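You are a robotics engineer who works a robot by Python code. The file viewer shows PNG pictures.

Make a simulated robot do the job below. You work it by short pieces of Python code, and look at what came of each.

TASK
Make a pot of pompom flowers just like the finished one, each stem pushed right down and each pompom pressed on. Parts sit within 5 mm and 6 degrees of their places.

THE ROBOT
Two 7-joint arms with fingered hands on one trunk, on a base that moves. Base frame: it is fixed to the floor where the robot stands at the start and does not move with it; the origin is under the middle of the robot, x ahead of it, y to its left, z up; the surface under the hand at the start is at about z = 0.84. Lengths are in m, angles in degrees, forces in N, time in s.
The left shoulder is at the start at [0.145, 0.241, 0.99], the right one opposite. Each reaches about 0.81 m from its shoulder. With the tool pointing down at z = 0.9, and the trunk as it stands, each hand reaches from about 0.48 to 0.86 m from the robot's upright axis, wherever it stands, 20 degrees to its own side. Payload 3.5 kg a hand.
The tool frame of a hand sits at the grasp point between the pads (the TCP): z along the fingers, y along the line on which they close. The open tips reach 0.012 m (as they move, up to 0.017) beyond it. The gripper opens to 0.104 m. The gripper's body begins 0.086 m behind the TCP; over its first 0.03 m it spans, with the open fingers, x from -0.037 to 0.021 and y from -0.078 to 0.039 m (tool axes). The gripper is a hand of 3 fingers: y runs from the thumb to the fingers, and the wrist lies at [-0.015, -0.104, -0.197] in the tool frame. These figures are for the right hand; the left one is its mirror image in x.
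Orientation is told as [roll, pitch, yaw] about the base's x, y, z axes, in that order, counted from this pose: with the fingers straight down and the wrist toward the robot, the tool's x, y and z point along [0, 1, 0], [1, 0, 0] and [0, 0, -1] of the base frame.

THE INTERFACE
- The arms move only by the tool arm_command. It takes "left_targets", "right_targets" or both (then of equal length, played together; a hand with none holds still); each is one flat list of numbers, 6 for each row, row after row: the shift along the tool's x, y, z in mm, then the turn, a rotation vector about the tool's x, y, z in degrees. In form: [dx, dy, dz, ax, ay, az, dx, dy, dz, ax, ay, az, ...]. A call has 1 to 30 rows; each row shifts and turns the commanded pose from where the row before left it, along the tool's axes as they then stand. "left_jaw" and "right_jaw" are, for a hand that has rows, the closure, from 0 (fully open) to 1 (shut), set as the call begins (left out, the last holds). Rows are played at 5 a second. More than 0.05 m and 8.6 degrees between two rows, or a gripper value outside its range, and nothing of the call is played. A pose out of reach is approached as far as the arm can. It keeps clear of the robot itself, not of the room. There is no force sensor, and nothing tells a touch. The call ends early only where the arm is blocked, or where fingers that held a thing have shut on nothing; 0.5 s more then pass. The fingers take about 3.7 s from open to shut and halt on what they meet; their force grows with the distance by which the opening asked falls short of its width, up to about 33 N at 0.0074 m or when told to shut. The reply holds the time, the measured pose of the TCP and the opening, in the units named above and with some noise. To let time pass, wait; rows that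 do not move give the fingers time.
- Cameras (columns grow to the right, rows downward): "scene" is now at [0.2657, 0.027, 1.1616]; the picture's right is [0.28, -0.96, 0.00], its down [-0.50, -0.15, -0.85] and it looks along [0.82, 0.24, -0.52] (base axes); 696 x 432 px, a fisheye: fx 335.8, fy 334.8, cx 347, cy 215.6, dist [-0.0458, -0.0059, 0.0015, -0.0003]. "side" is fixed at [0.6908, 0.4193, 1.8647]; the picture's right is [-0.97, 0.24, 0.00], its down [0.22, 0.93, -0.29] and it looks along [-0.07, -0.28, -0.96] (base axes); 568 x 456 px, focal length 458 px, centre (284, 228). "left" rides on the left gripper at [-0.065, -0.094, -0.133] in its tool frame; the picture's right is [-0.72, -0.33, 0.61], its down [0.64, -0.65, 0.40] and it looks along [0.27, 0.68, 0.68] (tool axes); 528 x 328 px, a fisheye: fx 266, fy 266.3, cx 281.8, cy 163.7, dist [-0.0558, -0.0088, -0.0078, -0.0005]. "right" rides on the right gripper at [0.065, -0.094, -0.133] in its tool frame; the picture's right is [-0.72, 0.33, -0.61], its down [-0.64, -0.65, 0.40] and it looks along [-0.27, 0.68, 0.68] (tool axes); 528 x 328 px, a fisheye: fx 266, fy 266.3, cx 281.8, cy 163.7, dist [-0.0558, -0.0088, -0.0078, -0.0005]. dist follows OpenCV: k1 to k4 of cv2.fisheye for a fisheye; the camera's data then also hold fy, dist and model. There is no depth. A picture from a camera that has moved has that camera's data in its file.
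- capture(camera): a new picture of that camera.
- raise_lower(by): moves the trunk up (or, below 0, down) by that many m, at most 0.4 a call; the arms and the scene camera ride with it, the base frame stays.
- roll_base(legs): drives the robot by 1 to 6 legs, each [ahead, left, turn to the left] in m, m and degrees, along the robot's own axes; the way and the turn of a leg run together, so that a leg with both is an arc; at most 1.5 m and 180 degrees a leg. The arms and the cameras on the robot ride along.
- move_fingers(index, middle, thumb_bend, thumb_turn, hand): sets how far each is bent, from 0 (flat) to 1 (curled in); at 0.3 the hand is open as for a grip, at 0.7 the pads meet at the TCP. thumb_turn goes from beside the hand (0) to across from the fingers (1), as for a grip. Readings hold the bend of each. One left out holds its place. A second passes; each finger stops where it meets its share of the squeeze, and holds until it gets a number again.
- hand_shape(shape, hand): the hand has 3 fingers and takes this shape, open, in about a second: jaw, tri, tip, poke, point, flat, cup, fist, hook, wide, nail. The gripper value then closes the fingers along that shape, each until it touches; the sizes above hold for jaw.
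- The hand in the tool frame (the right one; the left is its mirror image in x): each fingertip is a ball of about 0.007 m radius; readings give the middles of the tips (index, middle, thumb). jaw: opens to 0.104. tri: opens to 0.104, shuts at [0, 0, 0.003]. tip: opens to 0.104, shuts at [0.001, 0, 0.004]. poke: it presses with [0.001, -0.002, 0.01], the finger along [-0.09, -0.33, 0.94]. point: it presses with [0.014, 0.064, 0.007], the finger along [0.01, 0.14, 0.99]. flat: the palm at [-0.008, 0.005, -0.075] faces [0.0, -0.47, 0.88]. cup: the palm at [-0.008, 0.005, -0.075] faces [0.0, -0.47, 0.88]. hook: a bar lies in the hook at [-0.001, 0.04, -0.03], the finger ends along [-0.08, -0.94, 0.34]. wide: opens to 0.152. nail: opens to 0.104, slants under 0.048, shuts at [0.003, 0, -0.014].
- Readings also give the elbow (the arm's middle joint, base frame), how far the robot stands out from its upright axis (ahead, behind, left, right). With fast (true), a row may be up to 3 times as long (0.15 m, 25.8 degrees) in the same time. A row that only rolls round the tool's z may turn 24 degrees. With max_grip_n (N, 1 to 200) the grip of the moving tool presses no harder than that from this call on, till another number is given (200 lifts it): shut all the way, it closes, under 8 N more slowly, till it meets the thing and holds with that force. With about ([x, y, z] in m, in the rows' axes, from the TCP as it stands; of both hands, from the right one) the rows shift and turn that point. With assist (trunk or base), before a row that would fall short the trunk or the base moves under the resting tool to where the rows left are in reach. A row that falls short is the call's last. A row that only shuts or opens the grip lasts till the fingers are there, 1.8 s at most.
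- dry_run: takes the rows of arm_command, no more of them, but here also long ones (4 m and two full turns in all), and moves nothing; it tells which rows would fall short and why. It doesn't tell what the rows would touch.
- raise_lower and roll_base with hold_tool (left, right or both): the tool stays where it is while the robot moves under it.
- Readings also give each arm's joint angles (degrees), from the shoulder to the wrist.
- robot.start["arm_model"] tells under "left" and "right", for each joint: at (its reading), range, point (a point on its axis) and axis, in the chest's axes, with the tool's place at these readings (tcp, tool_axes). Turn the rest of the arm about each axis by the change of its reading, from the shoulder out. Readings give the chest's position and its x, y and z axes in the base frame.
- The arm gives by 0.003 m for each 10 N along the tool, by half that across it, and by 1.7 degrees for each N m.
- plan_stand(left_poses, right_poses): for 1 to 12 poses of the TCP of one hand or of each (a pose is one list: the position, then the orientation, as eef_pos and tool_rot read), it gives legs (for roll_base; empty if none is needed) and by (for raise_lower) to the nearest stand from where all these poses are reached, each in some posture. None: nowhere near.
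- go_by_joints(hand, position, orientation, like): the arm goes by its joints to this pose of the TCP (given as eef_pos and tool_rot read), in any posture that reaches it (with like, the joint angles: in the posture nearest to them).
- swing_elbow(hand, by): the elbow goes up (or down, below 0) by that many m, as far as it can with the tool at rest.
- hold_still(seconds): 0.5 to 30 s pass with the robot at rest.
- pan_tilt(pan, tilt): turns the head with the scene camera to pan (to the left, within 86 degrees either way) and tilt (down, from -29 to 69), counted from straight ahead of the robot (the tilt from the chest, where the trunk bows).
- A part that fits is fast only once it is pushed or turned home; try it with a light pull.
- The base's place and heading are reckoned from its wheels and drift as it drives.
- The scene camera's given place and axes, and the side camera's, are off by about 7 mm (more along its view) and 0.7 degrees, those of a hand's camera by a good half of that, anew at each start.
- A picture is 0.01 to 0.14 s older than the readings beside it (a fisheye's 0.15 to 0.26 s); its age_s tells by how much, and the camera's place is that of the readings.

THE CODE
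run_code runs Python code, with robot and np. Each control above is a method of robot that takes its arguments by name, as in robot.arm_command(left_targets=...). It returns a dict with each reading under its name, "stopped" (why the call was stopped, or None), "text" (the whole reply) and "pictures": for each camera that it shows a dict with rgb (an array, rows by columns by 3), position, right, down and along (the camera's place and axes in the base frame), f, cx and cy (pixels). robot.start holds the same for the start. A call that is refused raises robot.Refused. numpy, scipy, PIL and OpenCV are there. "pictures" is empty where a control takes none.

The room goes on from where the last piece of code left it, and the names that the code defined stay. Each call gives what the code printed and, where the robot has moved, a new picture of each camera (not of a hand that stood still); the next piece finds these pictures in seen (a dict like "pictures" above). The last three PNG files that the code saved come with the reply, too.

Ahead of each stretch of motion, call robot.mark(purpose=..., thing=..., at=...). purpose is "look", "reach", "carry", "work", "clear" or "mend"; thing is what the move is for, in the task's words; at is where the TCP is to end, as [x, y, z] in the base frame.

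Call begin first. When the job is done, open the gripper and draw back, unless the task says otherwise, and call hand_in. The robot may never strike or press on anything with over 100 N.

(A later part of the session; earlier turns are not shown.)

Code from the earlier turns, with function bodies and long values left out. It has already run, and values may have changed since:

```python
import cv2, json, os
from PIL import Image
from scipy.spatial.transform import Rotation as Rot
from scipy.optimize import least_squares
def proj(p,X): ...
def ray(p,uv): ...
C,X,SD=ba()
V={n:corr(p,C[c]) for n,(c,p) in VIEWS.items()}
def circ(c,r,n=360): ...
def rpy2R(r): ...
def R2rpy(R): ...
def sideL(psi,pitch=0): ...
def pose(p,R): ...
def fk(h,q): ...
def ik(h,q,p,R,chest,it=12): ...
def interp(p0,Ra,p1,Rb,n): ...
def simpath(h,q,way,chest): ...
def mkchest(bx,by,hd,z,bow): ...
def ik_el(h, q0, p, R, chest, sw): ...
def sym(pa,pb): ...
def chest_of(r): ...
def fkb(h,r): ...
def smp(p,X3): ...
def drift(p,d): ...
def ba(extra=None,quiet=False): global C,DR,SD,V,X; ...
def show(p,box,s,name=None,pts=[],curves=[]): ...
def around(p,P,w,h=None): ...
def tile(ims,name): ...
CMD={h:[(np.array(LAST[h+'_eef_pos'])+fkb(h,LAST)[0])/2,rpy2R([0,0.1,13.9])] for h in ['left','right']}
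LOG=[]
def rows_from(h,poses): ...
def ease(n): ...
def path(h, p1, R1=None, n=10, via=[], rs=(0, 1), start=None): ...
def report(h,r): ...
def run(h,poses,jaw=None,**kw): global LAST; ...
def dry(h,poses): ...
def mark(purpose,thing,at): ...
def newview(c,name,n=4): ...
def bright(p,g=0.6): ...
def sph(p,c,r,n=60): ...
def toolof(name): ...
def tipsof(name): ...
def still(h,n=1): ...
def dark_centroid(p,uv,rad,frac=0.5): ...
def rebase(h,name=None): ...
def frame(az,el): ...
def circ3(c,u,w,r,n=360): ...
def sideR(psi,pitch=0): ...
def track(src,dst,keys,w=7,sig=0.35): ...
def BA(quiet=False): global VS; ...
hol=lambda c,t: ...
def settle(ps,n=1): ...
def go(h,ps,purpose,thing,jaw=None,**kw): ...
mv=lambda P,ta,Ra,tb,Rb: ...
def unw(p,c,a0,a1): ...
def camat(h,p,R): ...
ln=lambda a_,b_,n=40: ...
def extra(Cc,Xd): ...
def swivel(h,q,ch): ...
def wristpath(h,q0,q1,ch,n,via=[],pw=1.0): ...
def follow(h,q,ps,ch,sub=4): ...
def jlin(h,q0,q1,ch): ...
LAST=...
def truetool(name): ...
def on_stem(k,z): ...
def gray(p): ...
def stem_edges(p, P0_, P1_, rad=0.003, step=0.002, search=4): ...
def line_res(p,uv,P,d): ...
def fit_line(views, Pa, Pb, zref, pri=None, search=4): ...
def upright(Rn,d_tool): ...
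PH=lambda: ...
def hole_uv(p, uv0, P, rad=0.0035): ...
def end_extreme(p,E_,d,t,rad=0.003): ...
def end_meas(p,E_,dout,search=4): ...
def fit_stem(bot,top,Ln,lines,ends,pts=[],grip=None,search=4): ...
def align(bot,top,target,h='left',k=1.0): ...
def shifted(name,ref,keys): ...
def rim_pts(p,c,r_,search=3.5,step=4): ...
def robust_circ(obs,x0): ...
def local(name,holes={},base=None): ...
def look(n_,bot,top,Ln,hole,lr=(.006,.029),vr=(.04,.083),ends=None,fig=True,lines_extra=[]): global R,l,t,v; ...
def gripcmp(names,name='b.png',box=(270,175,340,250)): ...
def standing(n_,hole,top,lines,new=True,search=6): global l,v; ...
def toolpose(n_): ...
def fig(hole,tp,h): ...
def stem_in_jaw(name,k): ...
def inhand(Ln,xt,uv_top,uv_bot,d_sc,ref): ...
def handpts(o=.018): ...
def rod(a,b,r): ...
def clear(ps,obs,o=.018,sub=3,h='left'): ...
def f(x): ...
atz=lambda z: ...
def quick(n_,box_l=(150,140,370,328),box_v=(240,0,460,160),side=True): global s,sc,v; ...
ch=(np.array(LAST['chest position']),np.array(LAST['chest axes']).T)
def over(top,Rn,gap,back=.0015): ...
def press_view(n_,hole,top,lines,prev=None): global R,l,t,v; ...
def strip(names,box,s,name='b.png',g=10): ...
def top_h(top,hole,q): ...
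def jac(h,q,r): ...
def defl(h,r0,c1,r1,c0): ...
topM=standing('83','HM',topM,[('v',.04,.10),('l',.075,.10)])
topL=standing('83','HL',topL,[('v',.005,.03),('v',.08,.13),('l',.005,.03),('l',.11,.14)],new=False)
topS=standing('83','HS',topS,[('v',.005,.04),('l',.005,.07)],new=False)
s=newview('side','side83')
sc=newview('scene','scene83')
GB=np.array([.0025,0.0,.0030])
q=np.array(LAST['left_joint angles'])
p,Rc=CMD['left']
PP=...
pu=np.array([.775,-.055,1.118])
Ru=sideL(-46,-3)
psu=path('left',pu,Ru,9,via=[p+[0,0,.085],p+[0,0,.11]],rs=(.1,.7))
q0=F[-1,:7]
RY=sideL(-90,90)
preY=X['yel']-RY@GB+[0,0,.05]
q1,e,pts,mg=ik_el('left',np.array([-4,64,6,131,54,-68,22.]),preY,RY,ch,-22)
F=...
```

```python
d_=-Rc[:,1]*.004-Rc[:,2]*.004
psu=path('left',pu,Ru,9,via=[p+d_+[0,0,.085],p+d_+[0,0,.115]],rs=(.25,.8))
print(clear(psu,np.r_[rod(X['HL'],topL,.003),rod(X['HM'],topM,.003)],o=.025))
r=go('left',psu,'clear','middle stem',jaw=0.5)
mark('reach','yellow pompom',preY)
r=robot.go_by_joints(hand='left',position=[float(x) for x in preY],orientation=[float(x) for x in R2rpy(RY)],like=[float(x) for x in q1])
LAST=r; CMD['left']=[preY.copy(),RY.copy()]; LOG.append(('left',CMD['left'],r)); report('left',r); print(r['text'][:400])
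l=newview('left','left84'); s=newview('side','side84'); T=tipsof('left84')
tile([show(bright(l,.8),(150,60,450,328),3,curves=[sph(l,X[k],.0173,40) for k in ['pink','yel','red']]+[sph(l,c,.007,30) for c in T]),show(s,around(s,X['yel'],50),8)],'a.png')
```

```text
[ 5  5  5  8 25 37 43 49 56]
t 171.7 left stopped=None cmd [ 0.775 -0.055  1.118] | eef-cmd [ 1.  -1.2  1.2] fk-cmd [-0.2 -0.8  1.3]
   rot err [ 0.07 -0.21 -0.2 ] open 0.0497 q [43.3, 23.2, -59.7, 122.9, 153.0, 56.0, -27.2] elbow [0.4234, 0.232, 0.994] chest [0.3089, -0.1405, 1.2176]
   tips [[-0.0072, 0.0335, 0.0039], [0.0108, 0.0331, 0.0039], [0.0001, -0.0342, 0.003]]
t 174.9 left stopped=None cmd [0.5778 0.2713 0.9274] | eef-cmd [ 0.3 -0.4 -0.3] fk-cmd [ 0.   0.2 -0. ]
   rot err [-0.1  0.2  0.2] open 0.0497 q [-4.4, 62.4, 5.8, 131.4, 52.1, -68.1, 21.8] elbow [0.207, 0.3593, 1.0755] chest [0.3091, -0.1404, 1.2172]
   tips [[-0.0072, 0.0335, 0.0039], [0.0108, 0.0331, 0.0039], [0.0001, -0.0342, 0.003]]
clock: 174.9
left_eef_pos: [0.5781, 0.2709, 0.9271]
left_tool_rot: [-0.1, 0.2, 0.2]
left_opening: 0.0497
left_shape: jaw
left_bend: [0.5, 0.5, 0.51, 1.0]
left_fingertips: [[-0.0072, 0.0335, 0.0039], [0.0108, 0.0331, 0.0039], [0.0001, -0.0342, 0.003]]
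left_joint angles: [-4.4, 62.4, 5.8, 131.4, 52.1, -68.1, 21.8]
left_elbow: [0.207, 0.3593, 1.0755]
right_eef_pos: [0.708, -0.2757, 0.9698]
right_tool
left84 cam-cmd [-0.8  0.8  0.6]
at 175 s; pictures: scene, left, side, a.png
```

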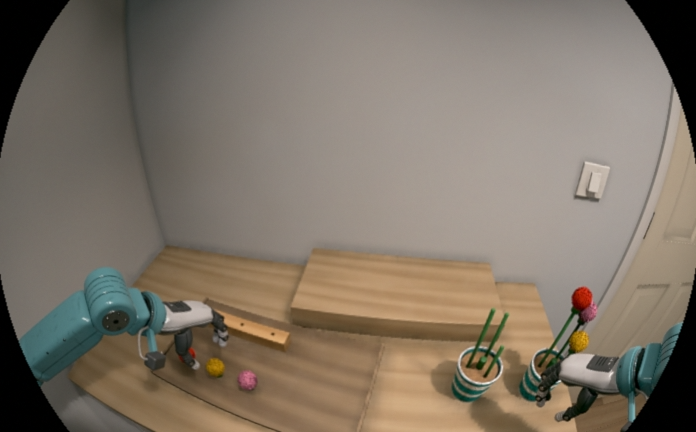

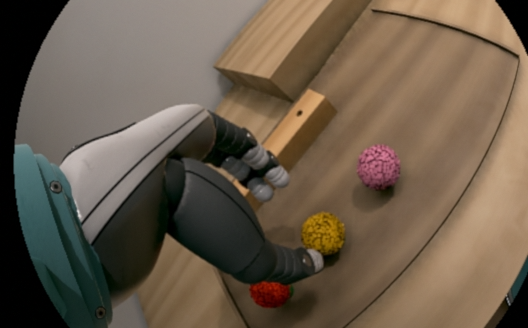

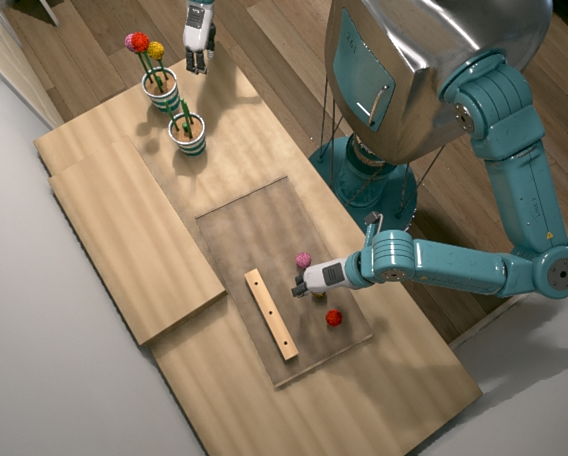

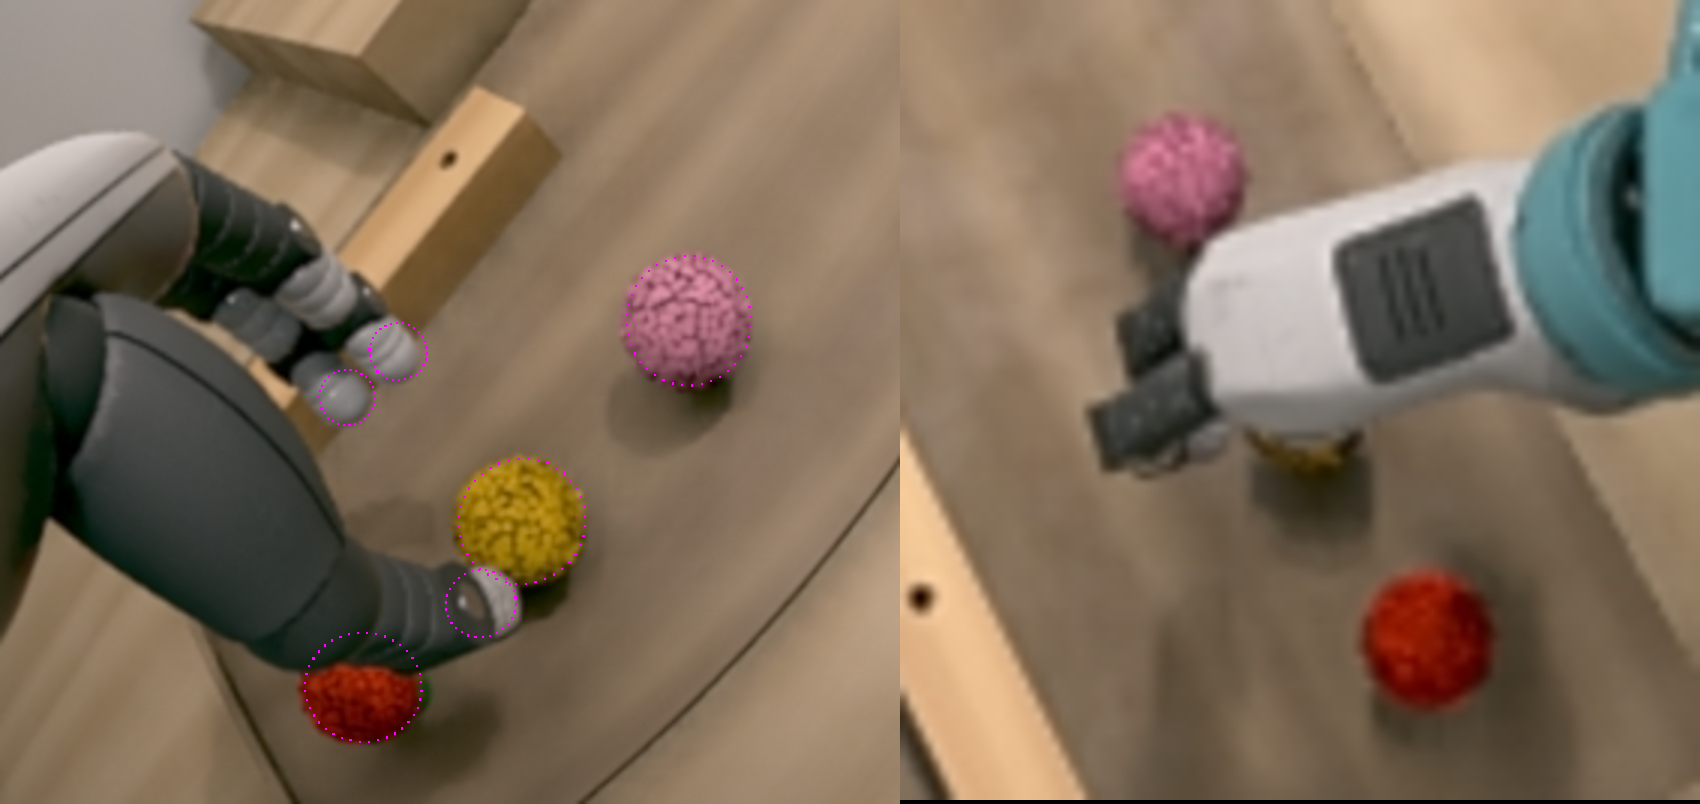

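```python
from scipy.ndimage import map_coordinates
RB=.0173
def ball_edges(p,c,search=6,r=RB):
    im=p['rgb'].astype(float)+4; chm=im/im.sum(2,keepdims=True); u0=proj(p,c)[0]; U=proj(p,sph(p,c,r,73))[:-1]
    smp_=lambda A,Q:np.stack([map_coordinates(A[...,k],[Q[:,1],Q[:,0]],order=1,mode='nearest') for k in range(3)],1)
    ref=np.median(smp_(chm,np.r_[u0+(U-u0)*.3,u0+(U-u0)*.55]),0); out=[]
    for u in U:
        n=(u-u0)/np.linalg.norm(u-u0); ts=np.arange(-search-2,search+2.01,.25); Q=u+ts[:,None]*n
        if Q.min()<0 or Q[:,1].max()>im.shape[0]-1: continue
        Cc=smp_(chm,Q); g=ref-1/3; w=((Cc-1/3)@g)/(g@g); ok=np.linalg.norm(Cc-1/3-w[:,None]*g,axis=1)<.35*np.linalg.norm(g)
        if not(w[:6].mean()>.7 and ok[:6].all()) or w[-6:].mean()>.62: continue
        th=(min(w[:6].mean(),1.1)+w[-6:].mean())/2; i=np.argmax(w<th)
        if 0<i: out.append(Q[i-1]+n*.25*(w[i-1]-th)/(w[i-1]-w[i]))
    return np.array(out).reshape(-1,2)
def ball_res(p,E,c,r=RB):
    d=c-p['position']; L=np.linalg.norm(d); return (np.arccos(np.clip(ray(p,E)@d/L,-1,1))-np.arcsin(r/L))*p['f']
def fit_ball(views,c,sig=.003,r=RB,free_r=False):
    c0=np.array(c,float); x=np.r_[c0,np.zeros(len(views))]
    for sr in (6,3):
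        D=[(p,ball_edges(p,x[:3],sr)) for p in views]
        so=least_squares(lambda x:np.concatenate([(ball_res(p,E,x[:3],r)-x[3+i])/(.5*np.sqrt(len(E)/12)) for i,(p,E) in enumerate(D) if len(E)>3]+[(x[:3]-c0)/sig,x[3:]/.4]),x,x_scale=np.r_[[.001]*3,[1]*len(views)],loss='soft_l1'); x=so.x
    print('  ball',x[:3].round(4),'edge bias',x[3:].round(2),[(len(E),np.std(ball_res(p,E,x[:3],r)).round(2)) for p,E in D if len(E)>3]); return x[:3]
sc=newview('scene','scene84'); cY=fit_ball([l,sc],X['yel'],.001); cP=fit_ball([l,sc],X['pink'],.001)
gY=cY-RY@GB
r=go('left',settle(path('left',gY,RY,6),1),'reach','yellow pompom',jaw=0.58)
l=newview('left','left85'); sc=newview('scene','scene85'); T=tipsof('left85'); t,R=toolof('left85')
c=fit_ball([l,sc,V['left84']],cY,.001); print([((c-t_)@R*1e3).round(1) for t_ in (t,np.array(LAST['left_eef_pos']),fkb('left',LAST)[0])])
tile([show(bright(l,.7),around(l,c,55),7,curves=[sph(l,c,RB,60)]+[sph(l,c_,.007,30) for c_ in T]),show(bright(sc,.7),around(sc,c,27),14,curves=[sph(sc,c,RB,60)]+[sph(sc,c_,.007,30) for c_ in T])],'a.png')
```

```text
ball [0.5776 0.2743 0.8748] edge bias [0.36 0.23] [(69, np.float64(1.31)), (72, np.float64(0.54))]
  ball [0.5938 0.2062 0.8747] edge bias [1.   0.75] [(68, np.float64(0.47)), (66, np.float64(0.35))]
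t 176.4 left stopped=None cmd [0.5776 0.2718 0.8778] | eef-cmd [0.9 0.2 1.3] fk-cmd [ 0.1 -0.4  0.2]
   rot err [-0.2  0.1  0.1] open 0.0436 q [-6.6, 58.2, 0.8, 127.0, 45.8, -62.3, 18.9] elbow [0.1981, 0.3423, 1.0536] chest [0.309, -0.1404, 1.2173]
   tips [[-0.0061, 0.0296, 0.0038], [0.0114, 0.0289, 0.0045], [-0.0004, -0.0307, 0.0028]]
left85 cam-cmd [ 0.2 -0.   1.2]
  ball [0.5779 0.2739 0.8752] edge bias [0.25 0.59 0.25] [(72, np.float64(1.43)), (72, np.float64(0.79)), (69, np.float64(1.29))]
[array([3. , 0.3, 3.2]), array([ 1.9, -0.6,  3.9]), array([2.5, 0.2, 2.8])]
at 176 s; pictures: scene, left, side, a.png
```

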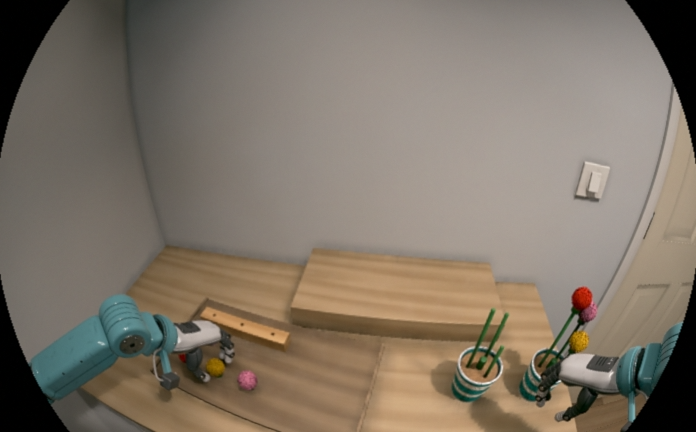

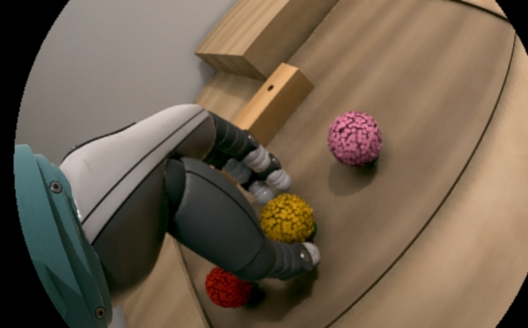

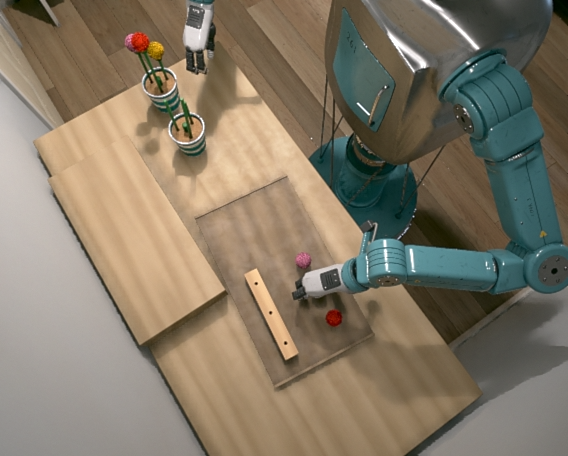

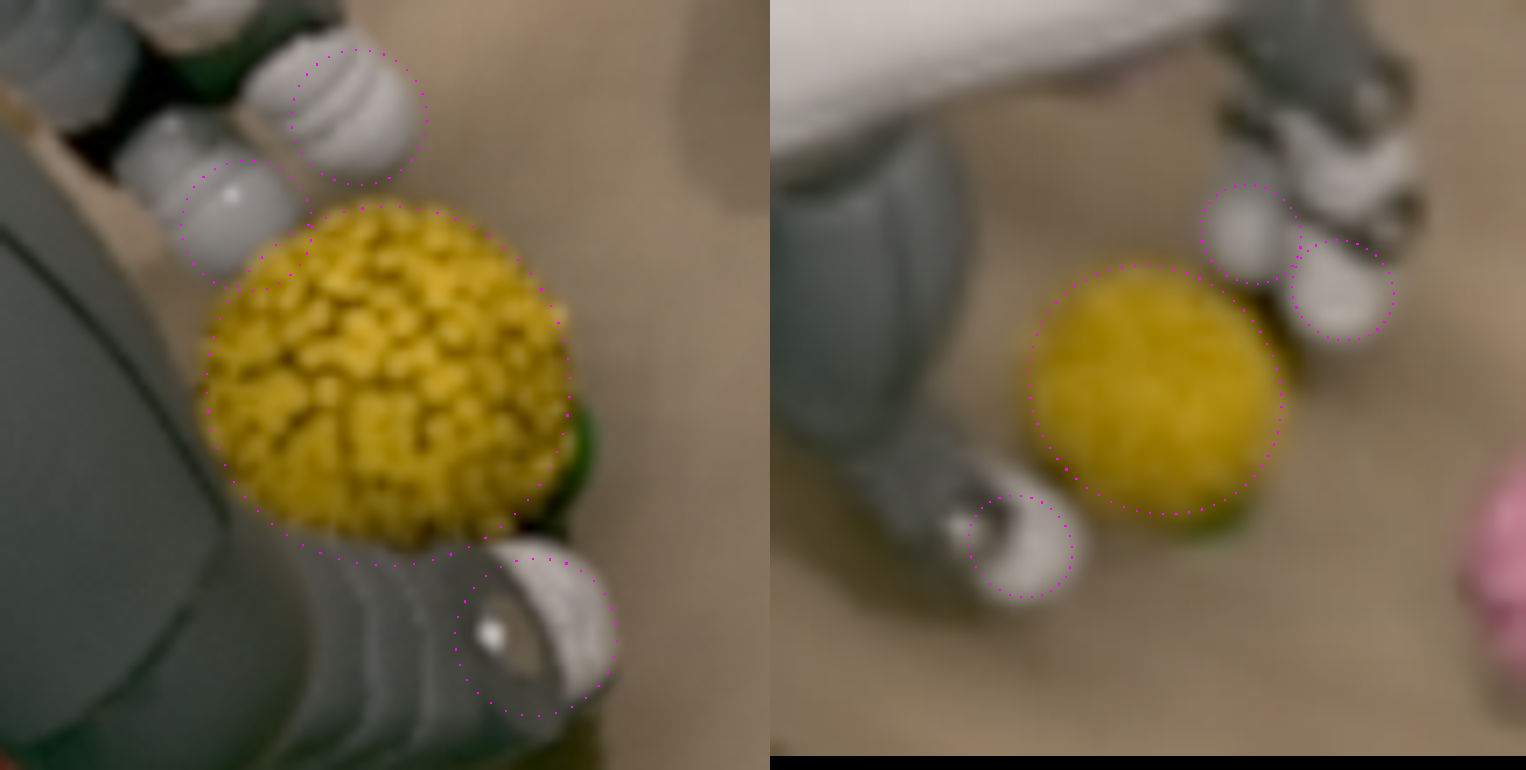

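```python
def collar(c,d=np.array([0,0,1.]),n=30):
    d=np.array(d)/np.linalg.norm(d); a=np.cross(d,[1,0,0]); a/=np.linalg.norm(a); b=np.cross(d,a); th=np.linspace(0,2*np.pi,n)[:,None]
    return np.array(c)-d*.0275+.007*(np.cos(th)*a+np.sin(th)*b)
def grip_view(n_,c):
    global l,sc,t,R
    l=newview('left','left'+n_); sc=newview('scene','scene'+n_); T=tipsof('left'+n_); t,R=toolof('left'+n_)
    c=fit_ball([l,sc],c,.001); print([((c-t_)@R*1e3).round(1) for t_ in (t,np.array(LAST['left_eef_pos']),fkb('left',LAST)[0])])
    tile([show(bright(l,.6),around(l,t+R@GB,55),7,curves=[sph(l,c,RB,60),collar(c)]+[sph(l,c_,.007,30) for c_ in T]),show(bright(sc,.6),around(sc,c,27),14,curves=[sph(sc,c,RB,60),collar(c)]+[sph(sc,c_,.007,30) for c_ in T])],'a.png'); return c
r=go('left',still('left',2),'reach','yellow pompom',jaw=1.0,max_grip_n=5)
c=grip_view('86',c); strip(['left85','left86'],(245,165,335,275),7)
```

```text
t 177.8 left stopped=None cmd [0.5776 0.2718 0.8778] | eef-cmd [0.8 0.2 1.5] fk-cmd [0.4 0.  0.7]
   rot err [-0.2  0.1  0.1] open 0.0283 q [-6.6, 58.2, 0.9, 127.0, 45.8, -62.3, 18.9] elbow [0.1998, 0.3453, 1.0537] chest [0.309, -0.1405, 1.2172]
   tips [[-0.0066, 0.0205, 0.0047], [0.0111, 0.0201, 0.0046], [0.0004, -0.0216, 0.0028]]
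left86 cam-cmd [ 0.2 -0.   1.4]
  ball [0.5778 0.2732 0.8768] edge bias [ 0.47 -0.18] [(51, np.float64(0.68)), (72, np.float64(0.85))]
[array([2.2, 0.3, 1.8]), array([ 1.2, -0.6,  2.5]), array([ 1.4, -0.2,  1.7])]
at 178 s; pictures: scene, left, side, a.png, b.png
```

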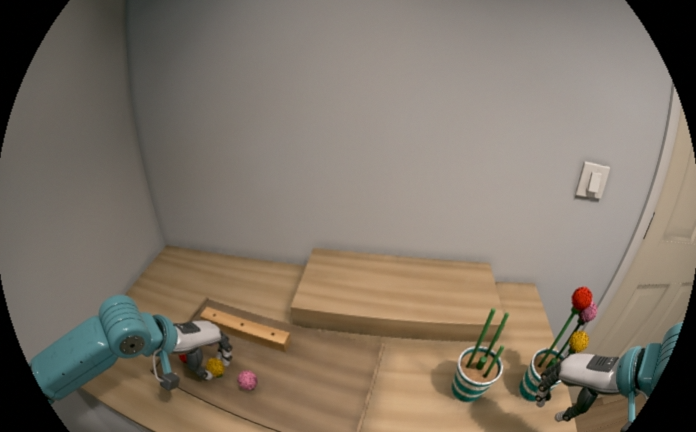

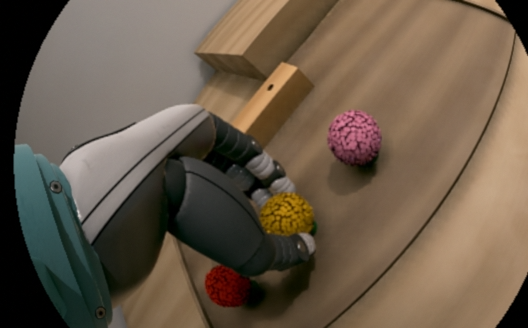

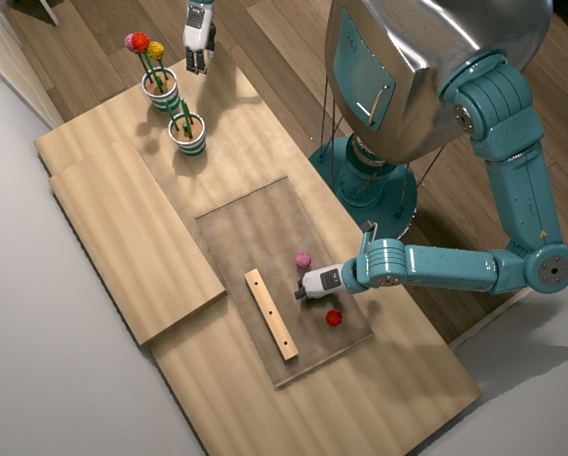

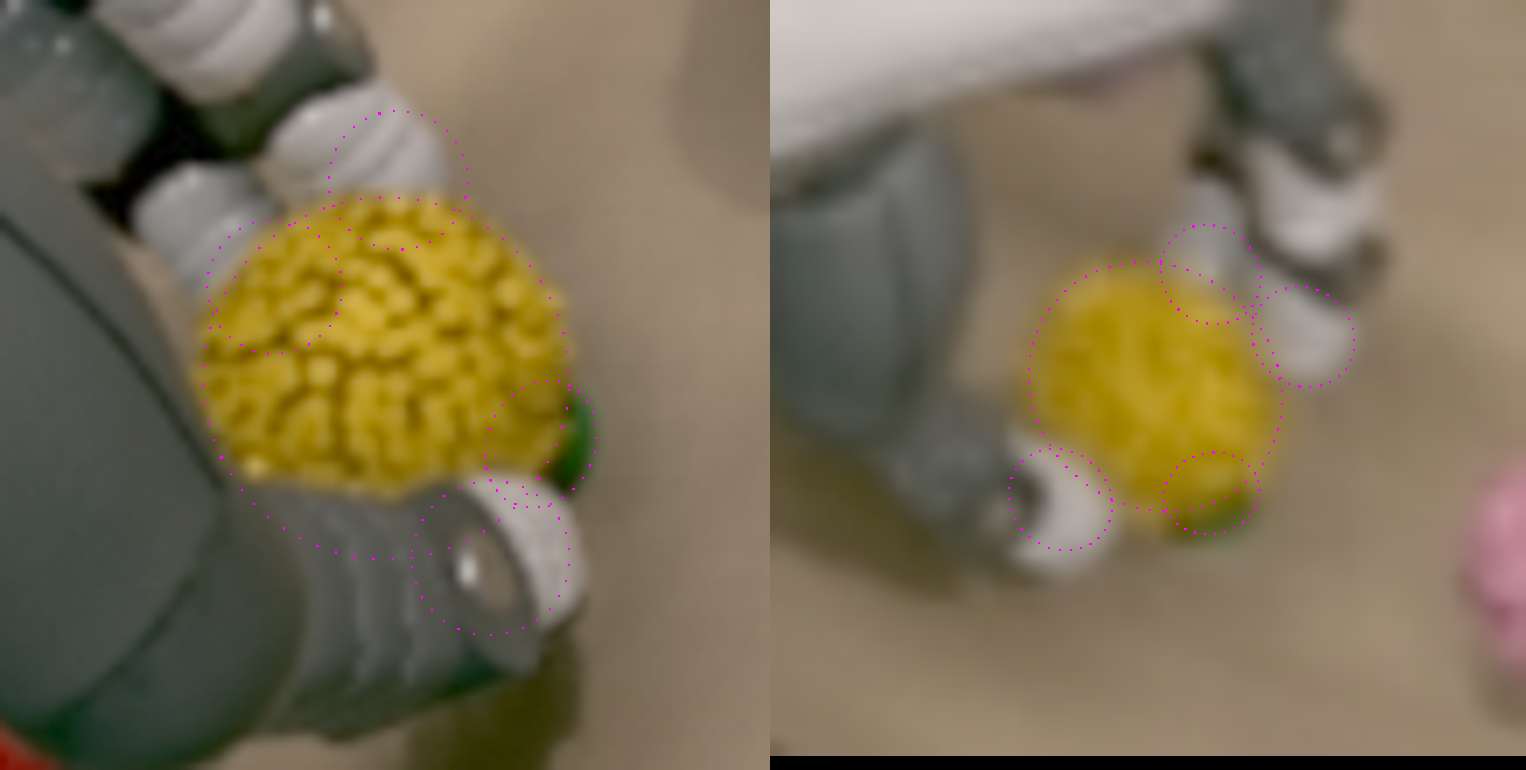

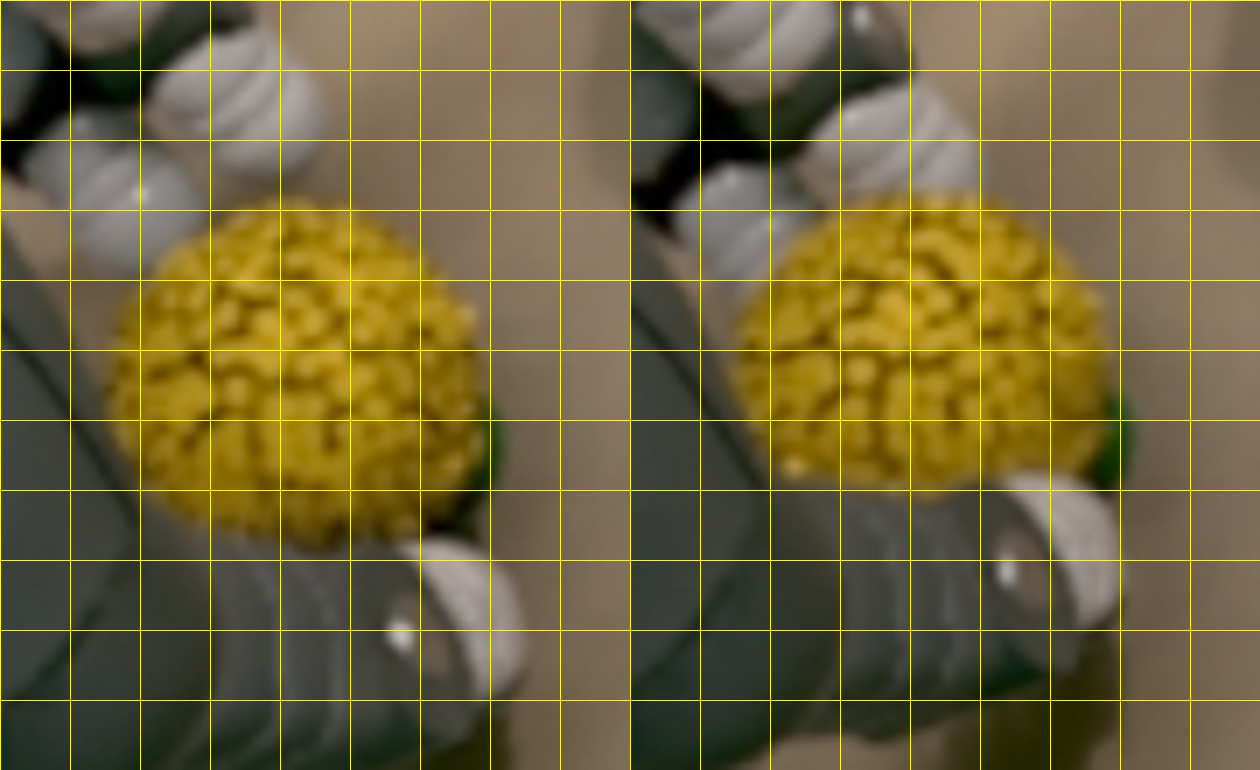

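```python
Hr=handpts(.02).copy(); Hr[:,0]*=-1; RH=np.c_[CMD['right'][0]+Hr[:,:3]@CMD['right'][1].T,Hr[:,3]]
v=newview('right','right86'); s=newview('side','side86')
topL=np.array([.7675,-.1258,1.0735])
OB=np.r_[rod(X['HL'],topL,.003),rod(X['HM'],topM,.003)]
gb=np.array([.0018,0,.0022]); RPUT=sideL(-130,90); p,Rc=CMD['left']
p1=topS+[0,0,.0275+.009]-RPUT@gb
ps=settle(path('left',p1,RPUT,24,via=[p+[0,0,.09],[.64,.16,1.03],[.68,-.12,1.07],[.71,-.19,1.08],p1+[-.01,-.005,.03]],rs=(.08,.8)),1)
print(np.array([a for a,b in ps]).round(3)); print(clear(ps,OB,o=.021),clear(ps,RH,o=.021))
print(follow('left',np.array(LAST['left_joint angles']),ps[2::3],ch).round(0)); dry('left',ps)
show(v,(240,0,460,160),4,'a.png',curves=[ln(X['HL'],topL),ln(X['HM'],topM),ln(X['HS'],topS)])
```

```text
right86 cam-cmd [0.7 1.7 0.1]
[[ 0.578  0.271  0.886]
 [ 0.579  0.27   0.897]
 [ 0.581  0.265  0.911]
 [ 0.585  0.256  0.926]
 [ 0.59   0.242  0.942]
 [ 0.597  0.224  0.957]
 [ 0.604  0.202  0.971]
 [ 0.612  0.177  0.984]
 [ 0.621  0.15   0.997]
 [ 0.63   0.121  1.008]
 [ 0.639  0.09   1.018]
 [ 0.648  0.059  1.028]
 [ 0.657  0.027  1.036]
 [ 0.666 -0.004  1.044]
 [ 0.676 -0.034  1.05 ]
 [ 0.685 -0.063  1.056]
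 [ 0.695 -0.09   1.061]
 [ 0.706 -0.115  1.065]
 [ 0.717 -0.136  1.067]
 [ 0.73  -0.153  1.067]
 [ 0.745 -0.164  1.064]
 [ 0.758 -0.166  1.058]
 [ 0.766 -0.164  1.049]
 [ 0.769 -0.162  1.043]
 [ 0.769 -0.162  1.043]]
[405 403 397 387 371 350 325 297 267 235 202 170 138 108  82  60  37  21  17  18  27  24  15  11  11] [475 473 468 460 451 438 413 386 357 326 294 262 230 199 169 141 114  91  70  55  49  49  52  56  58]
[[  -3.   60.    2.  130.   48.  -67.   22.    0.   21.   35.  106.]
 [  13.   60.   -7.  135.   53.  -77.   24.    0.   25.   36.  106.]
 [  36.   49.  -22.  136.   53.  -91.   26.    0.   34.   34.  105.]
 [  52.   32.  -35.  132.   52. -100.   28.    0.   43.   29.  104.]
 [  62.   16.  -44.  122.   50. -102.   26.    0.   50.   22.  106.]
 [  68.    3.  -50.  107.   49.  -98.   22.    0.   54.   16.  109.]
 [  72.   -5.  -53.   92.   46.  -92.   20.    0.   55.   11.  111.]
 [  71.   -6.  -53.   85.   45.  -87.   16.    0.   55.   11.  110.]]
every row is in reach
left fingertips at the last pose, as now bent (base frame): [[0.781, -0.18, 1.038], [0.792, -0.167, 1.038], [0.752, -0.148, 1.039]]
at 178 s; pictures: scene, side, a.png
```

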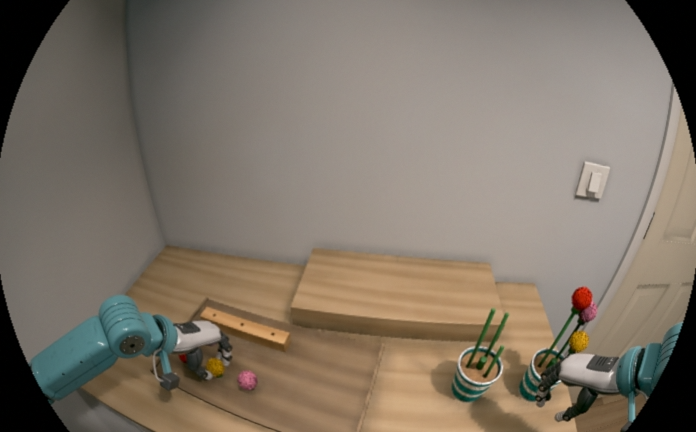

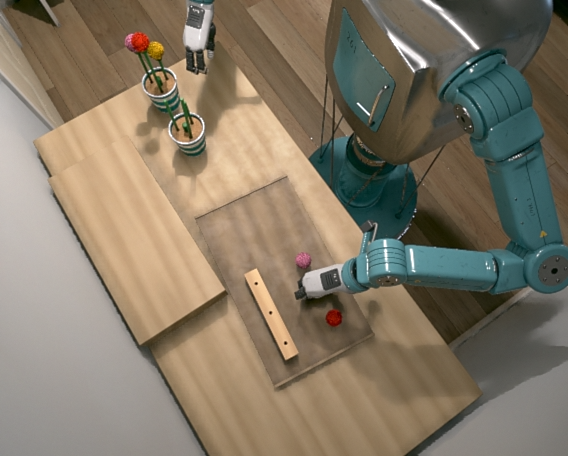

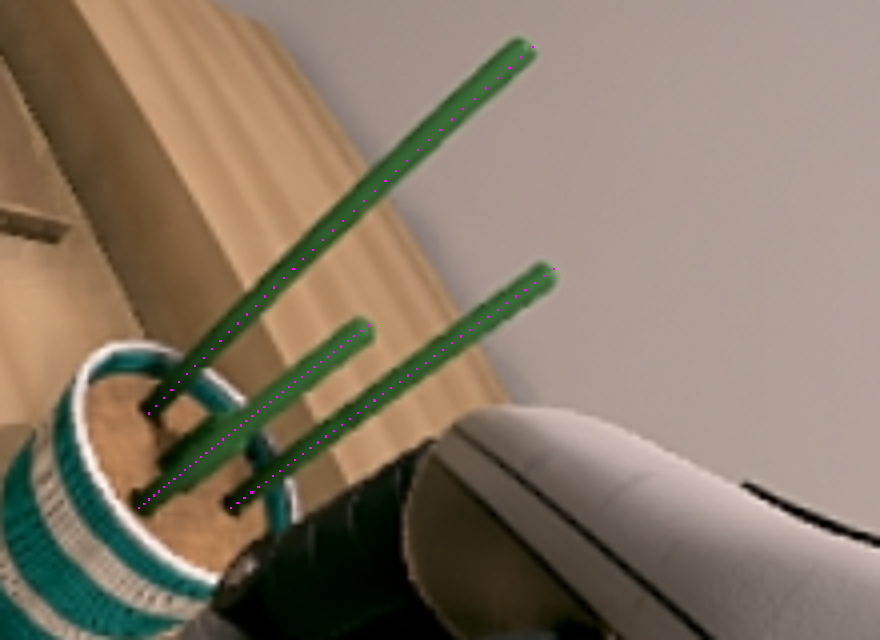

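```python
ps=settle(path('left',p1,RPUT,23,via=[p+[0,0,.09],[.635,.16,1.03],[.665,-.12,1.07],[.695,-.19,1.075],p1+[-.012,-.005,.028]],rs=(.08,.8)),1)
print(clear(ps,OB,o=.021)[-10:],clear(ps,RH,o=.021)[-10:])
r=go('left',ps,'carry','yellow pompom')
def put_view(n_,c,top,hole,w=36):
    global l,v,sc,s,t,R
    newview('left','left'+n_); newview('right','right'+n_); sc=newview('scene','scene'+n_); s=newview('side','side'+n_)
    l,v=V['left'+n_],local('right'+n_); t,R=toolof('left'+n_)
    tile([Image.fromarray(l['rgb']).resize((924,574),Image.BICUBIC),Image.fromarray(v['rgb']).resize((924,574),Image.BICUBIC)],'b.png')
    tile([show(bright(q_,.6),around(q_,c-[0,0,.02],w_),int(620/2/w_),curves=[sph(q_,c,RB,60),collar(c),ln(X[hole],top,30),circ(top,.003,12)]) for q_,w_ in [(v,44),(l,50),(sc,30)]],'a.png')
put_view('87',p1+RPUT@gb,topS,'HS')
```

```text
[69 47 30 24 23 28 26 15 11 11] [147 118  92  70  53  46  47  51  56  58]
t 182.9 left stopped=None cmd [ 0.769  -0.1624  1.0426] | eef-cmd [-0.2 -0.2 -0.3] fk-cmd [1.1 0.8 0.5]
   rot err [-0.05 -0.22  0.  ] open 0.0256 q [79.1, -1.0, -63.6, 85.6, 53.9, -79.4, 22.2] elbow [0.5569, 0.1376, 1.1411] chest [0.3098, -0.1398, 1.2185]
   tips [[-0.0066, 0.0205, 0.0047], [0.0111, 0.0201, 0.0046], [0.0004, -0.0216, 0.0028]]
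left87 cam-cmd [-2.5  0.8 -1.2]
right87 cam-cmd [0.6 1.7 0.1]
  right87 shift [-0.6 -0.9  0.4] 78 rms 0.22
at 183 s; pictures: scene, left, side, b.png, a.png
```

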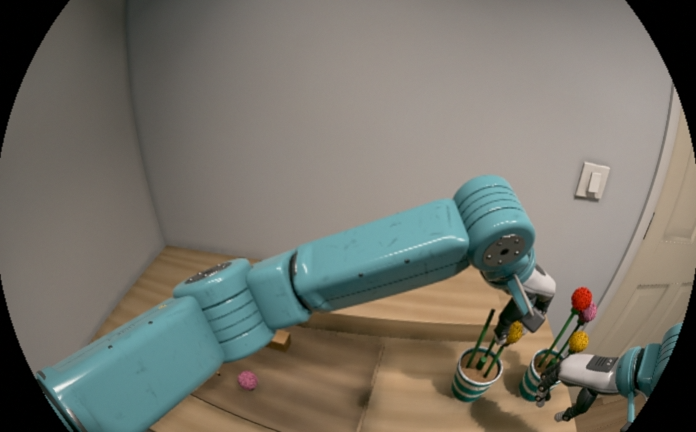

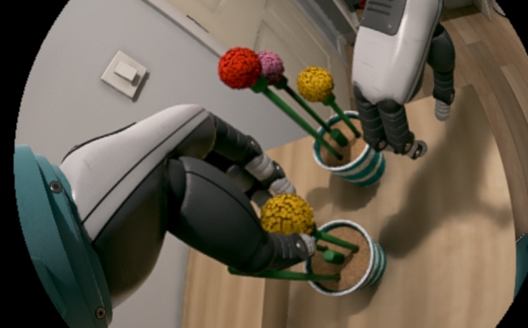

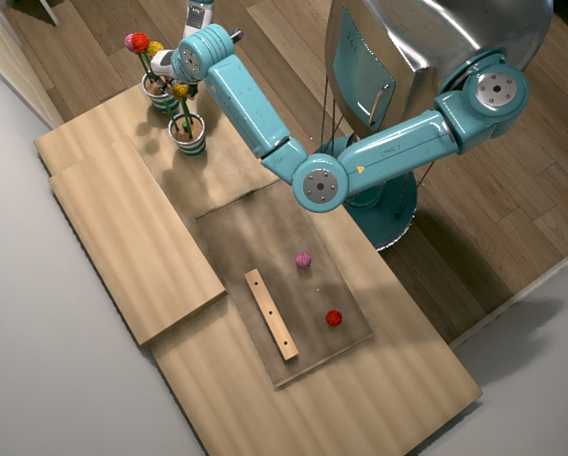

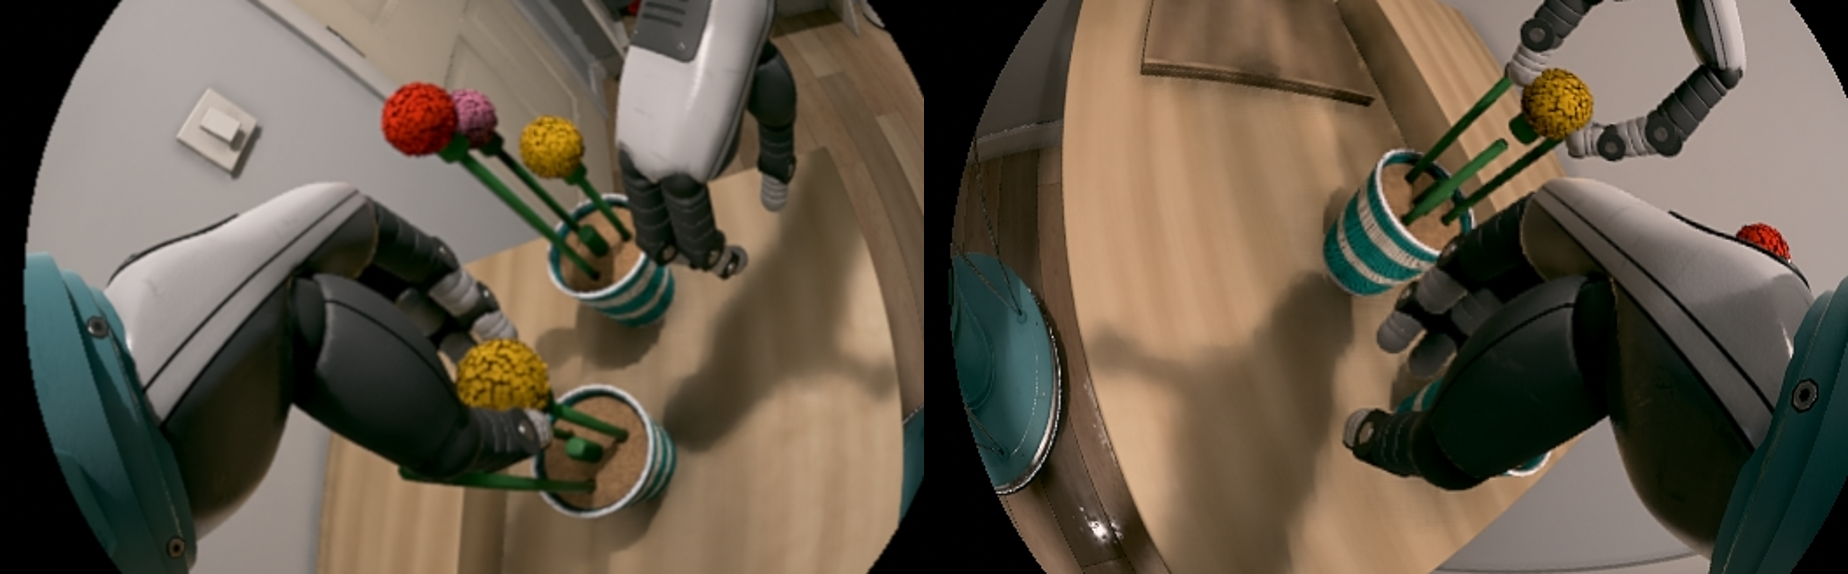

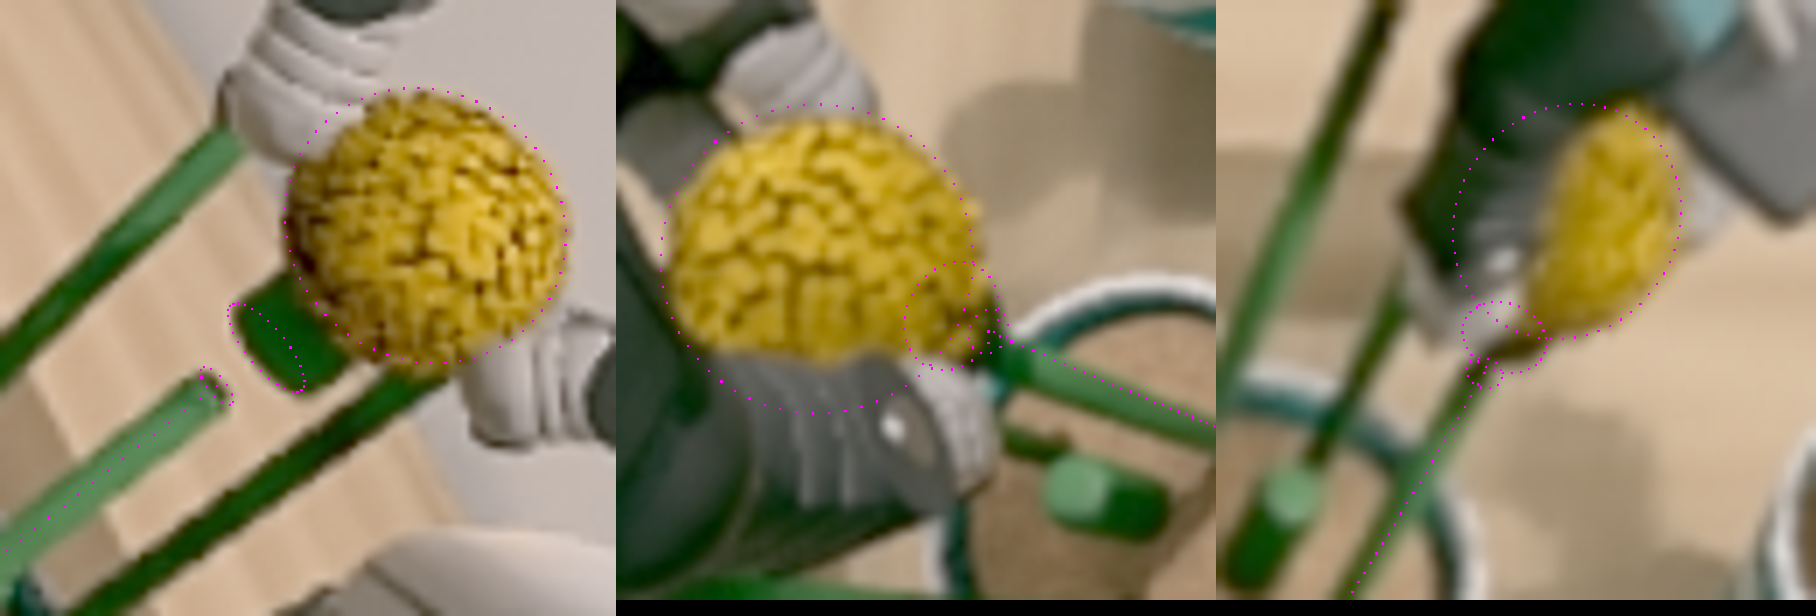

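```python
from scipy.ndimage import gaussian_filter
def tool_cam(name):
    t_,R_=toolof(name); p=V[name]; return dict(p,position=R_.T@(p['position']-t_),**{k:R_.T@np.array(p[k]) for k in ('right','down','along')})
def ball_turn(n0,c0,n1):
    a,b=tool_cam(n0),tool_cam(n1); c0=fit_ball([a],c0,.0007); c1=fit_ball([b],c0,.001)
    i=np.arange(6000)+.5; z=1-2*i/6000; N=np.c_[np.sqrt(1-z*z)*np.cos(i*2.39996),np.sqrt(1-z*z)*np.sin(i*2.39996),z]
    d=a['position']-c0; N=N[N@d/np.linalg.norm(d)>.25]
    def prep(p,c):
        im=p['rgb'].astype(float)+4; chm=im/im.sum(2,keepdims=True); u=proj(p,c)[0].round().astype(int); ref=np.median(chm[u[1]-8:u[1]+3,u[0]-6:u[0]+6].reshape(-1,3),0)
        m=(np.linalg.norm(gaussian_filter(chm,(1,1,0))-ref,axis=2)<.5*np.linalg.norm(ref-1/3)).astype(float); g=np.log(im[...,0]+im[...,1])
        return gaussian_filter(g,.7)-gaussian_filter(g*m,3)/(gaussian_filter(m,3)+1e-6),m
    (ga,ma),(gb_,mb)=prep(a,c0),prep(b,c1); S=lambda A,U:map_coordinates(A,[U[:,1],U[:,0]],order=1); r_=.0166
    N=N[(S(ma,proj(a,c0+N*r_))>.99)&(S(cv2.erode(mb,np.ones((5,5))),proj(b,c1+N*r_))>.99)]; ref=S(ga,proj(a,c0+N*r_)); best=None
    f=lambda x:np.r_[(S(gb_,proj(b,c1+x[3:]*1e-3+Rot.from_rotvec(np.radians(x[:3])).apply(N)*r_))-ref)/.15,x[3:]/.3]
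    G=np.array(np.meshgrid(*[np.arange(-12,13,3.)]*3)).reshape(3,-1).T; x0=G[np.argmin([np.sum(f(np.r_[g,0,0,0])**2) for g in G])]
    so=least_squares(f,np.r_[x0,0,0,0],diff_step=None,loss='soft_l1'); dd=Rot.from_rotvec(np.radians(so.x[:3])).apply([0,0,-1.]); c1=c1+so.x[3:]*1e-3
    print('  turn (tool)',so.x.round(1),'fit %.2f'%(np.std(so.fun[:-3])*.15/np.std(ref)),'centre',(c1*1e3).round(1),'collar',((c1-dd*.0275)*1e3).round(1)); return c1,dd
ball_turn('left85',[.0025,0,.0033],'left86'); cb,db=ball_turn('left85',[.0025,0,.0033],'left87')
def stem_line(hole,top,lines):
    cam={'l':l,'v':v}; b=X[hole].copy(); top=np.array(top,float)
    for it in range(2):
        d=(top-b)/np.linalg.norm(top-b); sr=6 if it==0 else 2.5
        D=[(cam[c],stem_edges(cam[c],top-d*a_,top-d*b_,step=.0015,search=sr)) for c,a_,b_ in lines]; t0=top.copy()
        def f(x):
            bb=np.r_[x[2:],X[hole][2]]; dd=np.r_[x[:2],t0[2]]-bb; dd/=np.linalg.norm(dd)
            return np.concatenate([line_res(q,e[:,:2],bb,dd)/(.2*np.sqrt(max(len(e)/4,1))) for q,e in D if len(e)]+[(x[2:]-X[hole][:2])/.0005,(x[:2]-t0[:2])/.005])
        so=least_squares(f,np.r_[top[:2],b[:2]],x_scale=.001,loss='soft_l1'); top=np.r_[so.x[:2],t0[2]]; b=np.r_[so.x[2:],X[hole][2]]
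    print('top',top.round(4),'tilt',np.degrees((top-b)[:2]/(top-b)[2]).round(1),'foot',((b-X[hole])*1e3).round(1),[len(e) for _,e in D]); return top
def put_meas(n_,c,top,hole,lines,db,new=True):
    global l,v,t,R,sc
    if new: newview('left','left'+n_); newview('right','right'+n_)
    l,v=local('left'+n_),local('right'+n_); t,R=toolof('left'+n_); t=t+l['position']-V['left'+n_]['position']
    top=stem_line(hole,top,lines); c=fit_ball([l,v],c,.003); d=R@db
    print('ball in hand',((c-t)@R*1e3).round(1),'ball-top',((c-top)*1e3).round(1),'collar-top',((c-d*.0275-top)*1e3).round(1),'tilt',np.degrees(d[:2]).round(1),'hand-cmd',((t-CMD['left'][0])*1e3).round(1))
    tile([show(bright(q_,.6),around(q_,c-[0,0,.016],w_),10,curves=[sph(q_,c,RB,60),collar(c,d),ln(X[hole],top,30),circ(top,.003,12)]) for q_,w_ in [(v,38),(l,42)]],'a.png'); return c,top
c,topS=put_meas('87',p1+RPUT@gb,topS,'HS',[('v',.005,.04),('l',.015,.07)],db,new=False)
```

```text
ball [0.0026 0.0004 0.0028] edge bias [0.13] [(72, np.float64(1.33))]
  ball [0.0024 0.0008 0.0023] edge bias [0.42] [(53, np.float64(0.75))]
  turn (tool) [ 1.5  0.1 -0.8 -0.2  0.8 -0. ] fit 0.57 centre [2.1 1.6 2.3] collar [ 2.2  0.9 29.7]
  ball [0.0026 0.0004 0.0028] edge bias [0.13] [(72, np.float64(1.33))]
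  ball [0.0031 0.0001 0.0024] edge bias [0.71] [(51, np.float64(0.89))]
  turn (tool) [-0.1  1.  -0.7 -0.6  0.7  0. ] fit 0.62 centre [2.5 0.8 2.4] collar [ 3.   0.9 29.9]
  left87 shift [ 1.8 -2.2 -1.8] 96 rms 0.22
  right87 shift [-0.6 -0.9  0.4] 78 rms 0.22
top [ 0.7708 -0.1606  1.0039] tilt [ 0.3 -0.1] foot [-0.  -0.3  0. ] [22, 32]
  ball [ 0.77   -0.162   1.0393] edge bias [0.08 0.04] [(51, np.float64(1.13)), (68, np.float64(1.12))]
ball in hand [ 2.3 -0.2  0.7] ball-top [-0.8 -1.5 35.4] collar-top [-0.3 -1.2  7.9] tilt [-0.9 -0.6] hand-cmd [-0.3 -1.5 -2.6]
at 183 s; pictures: a.png
```

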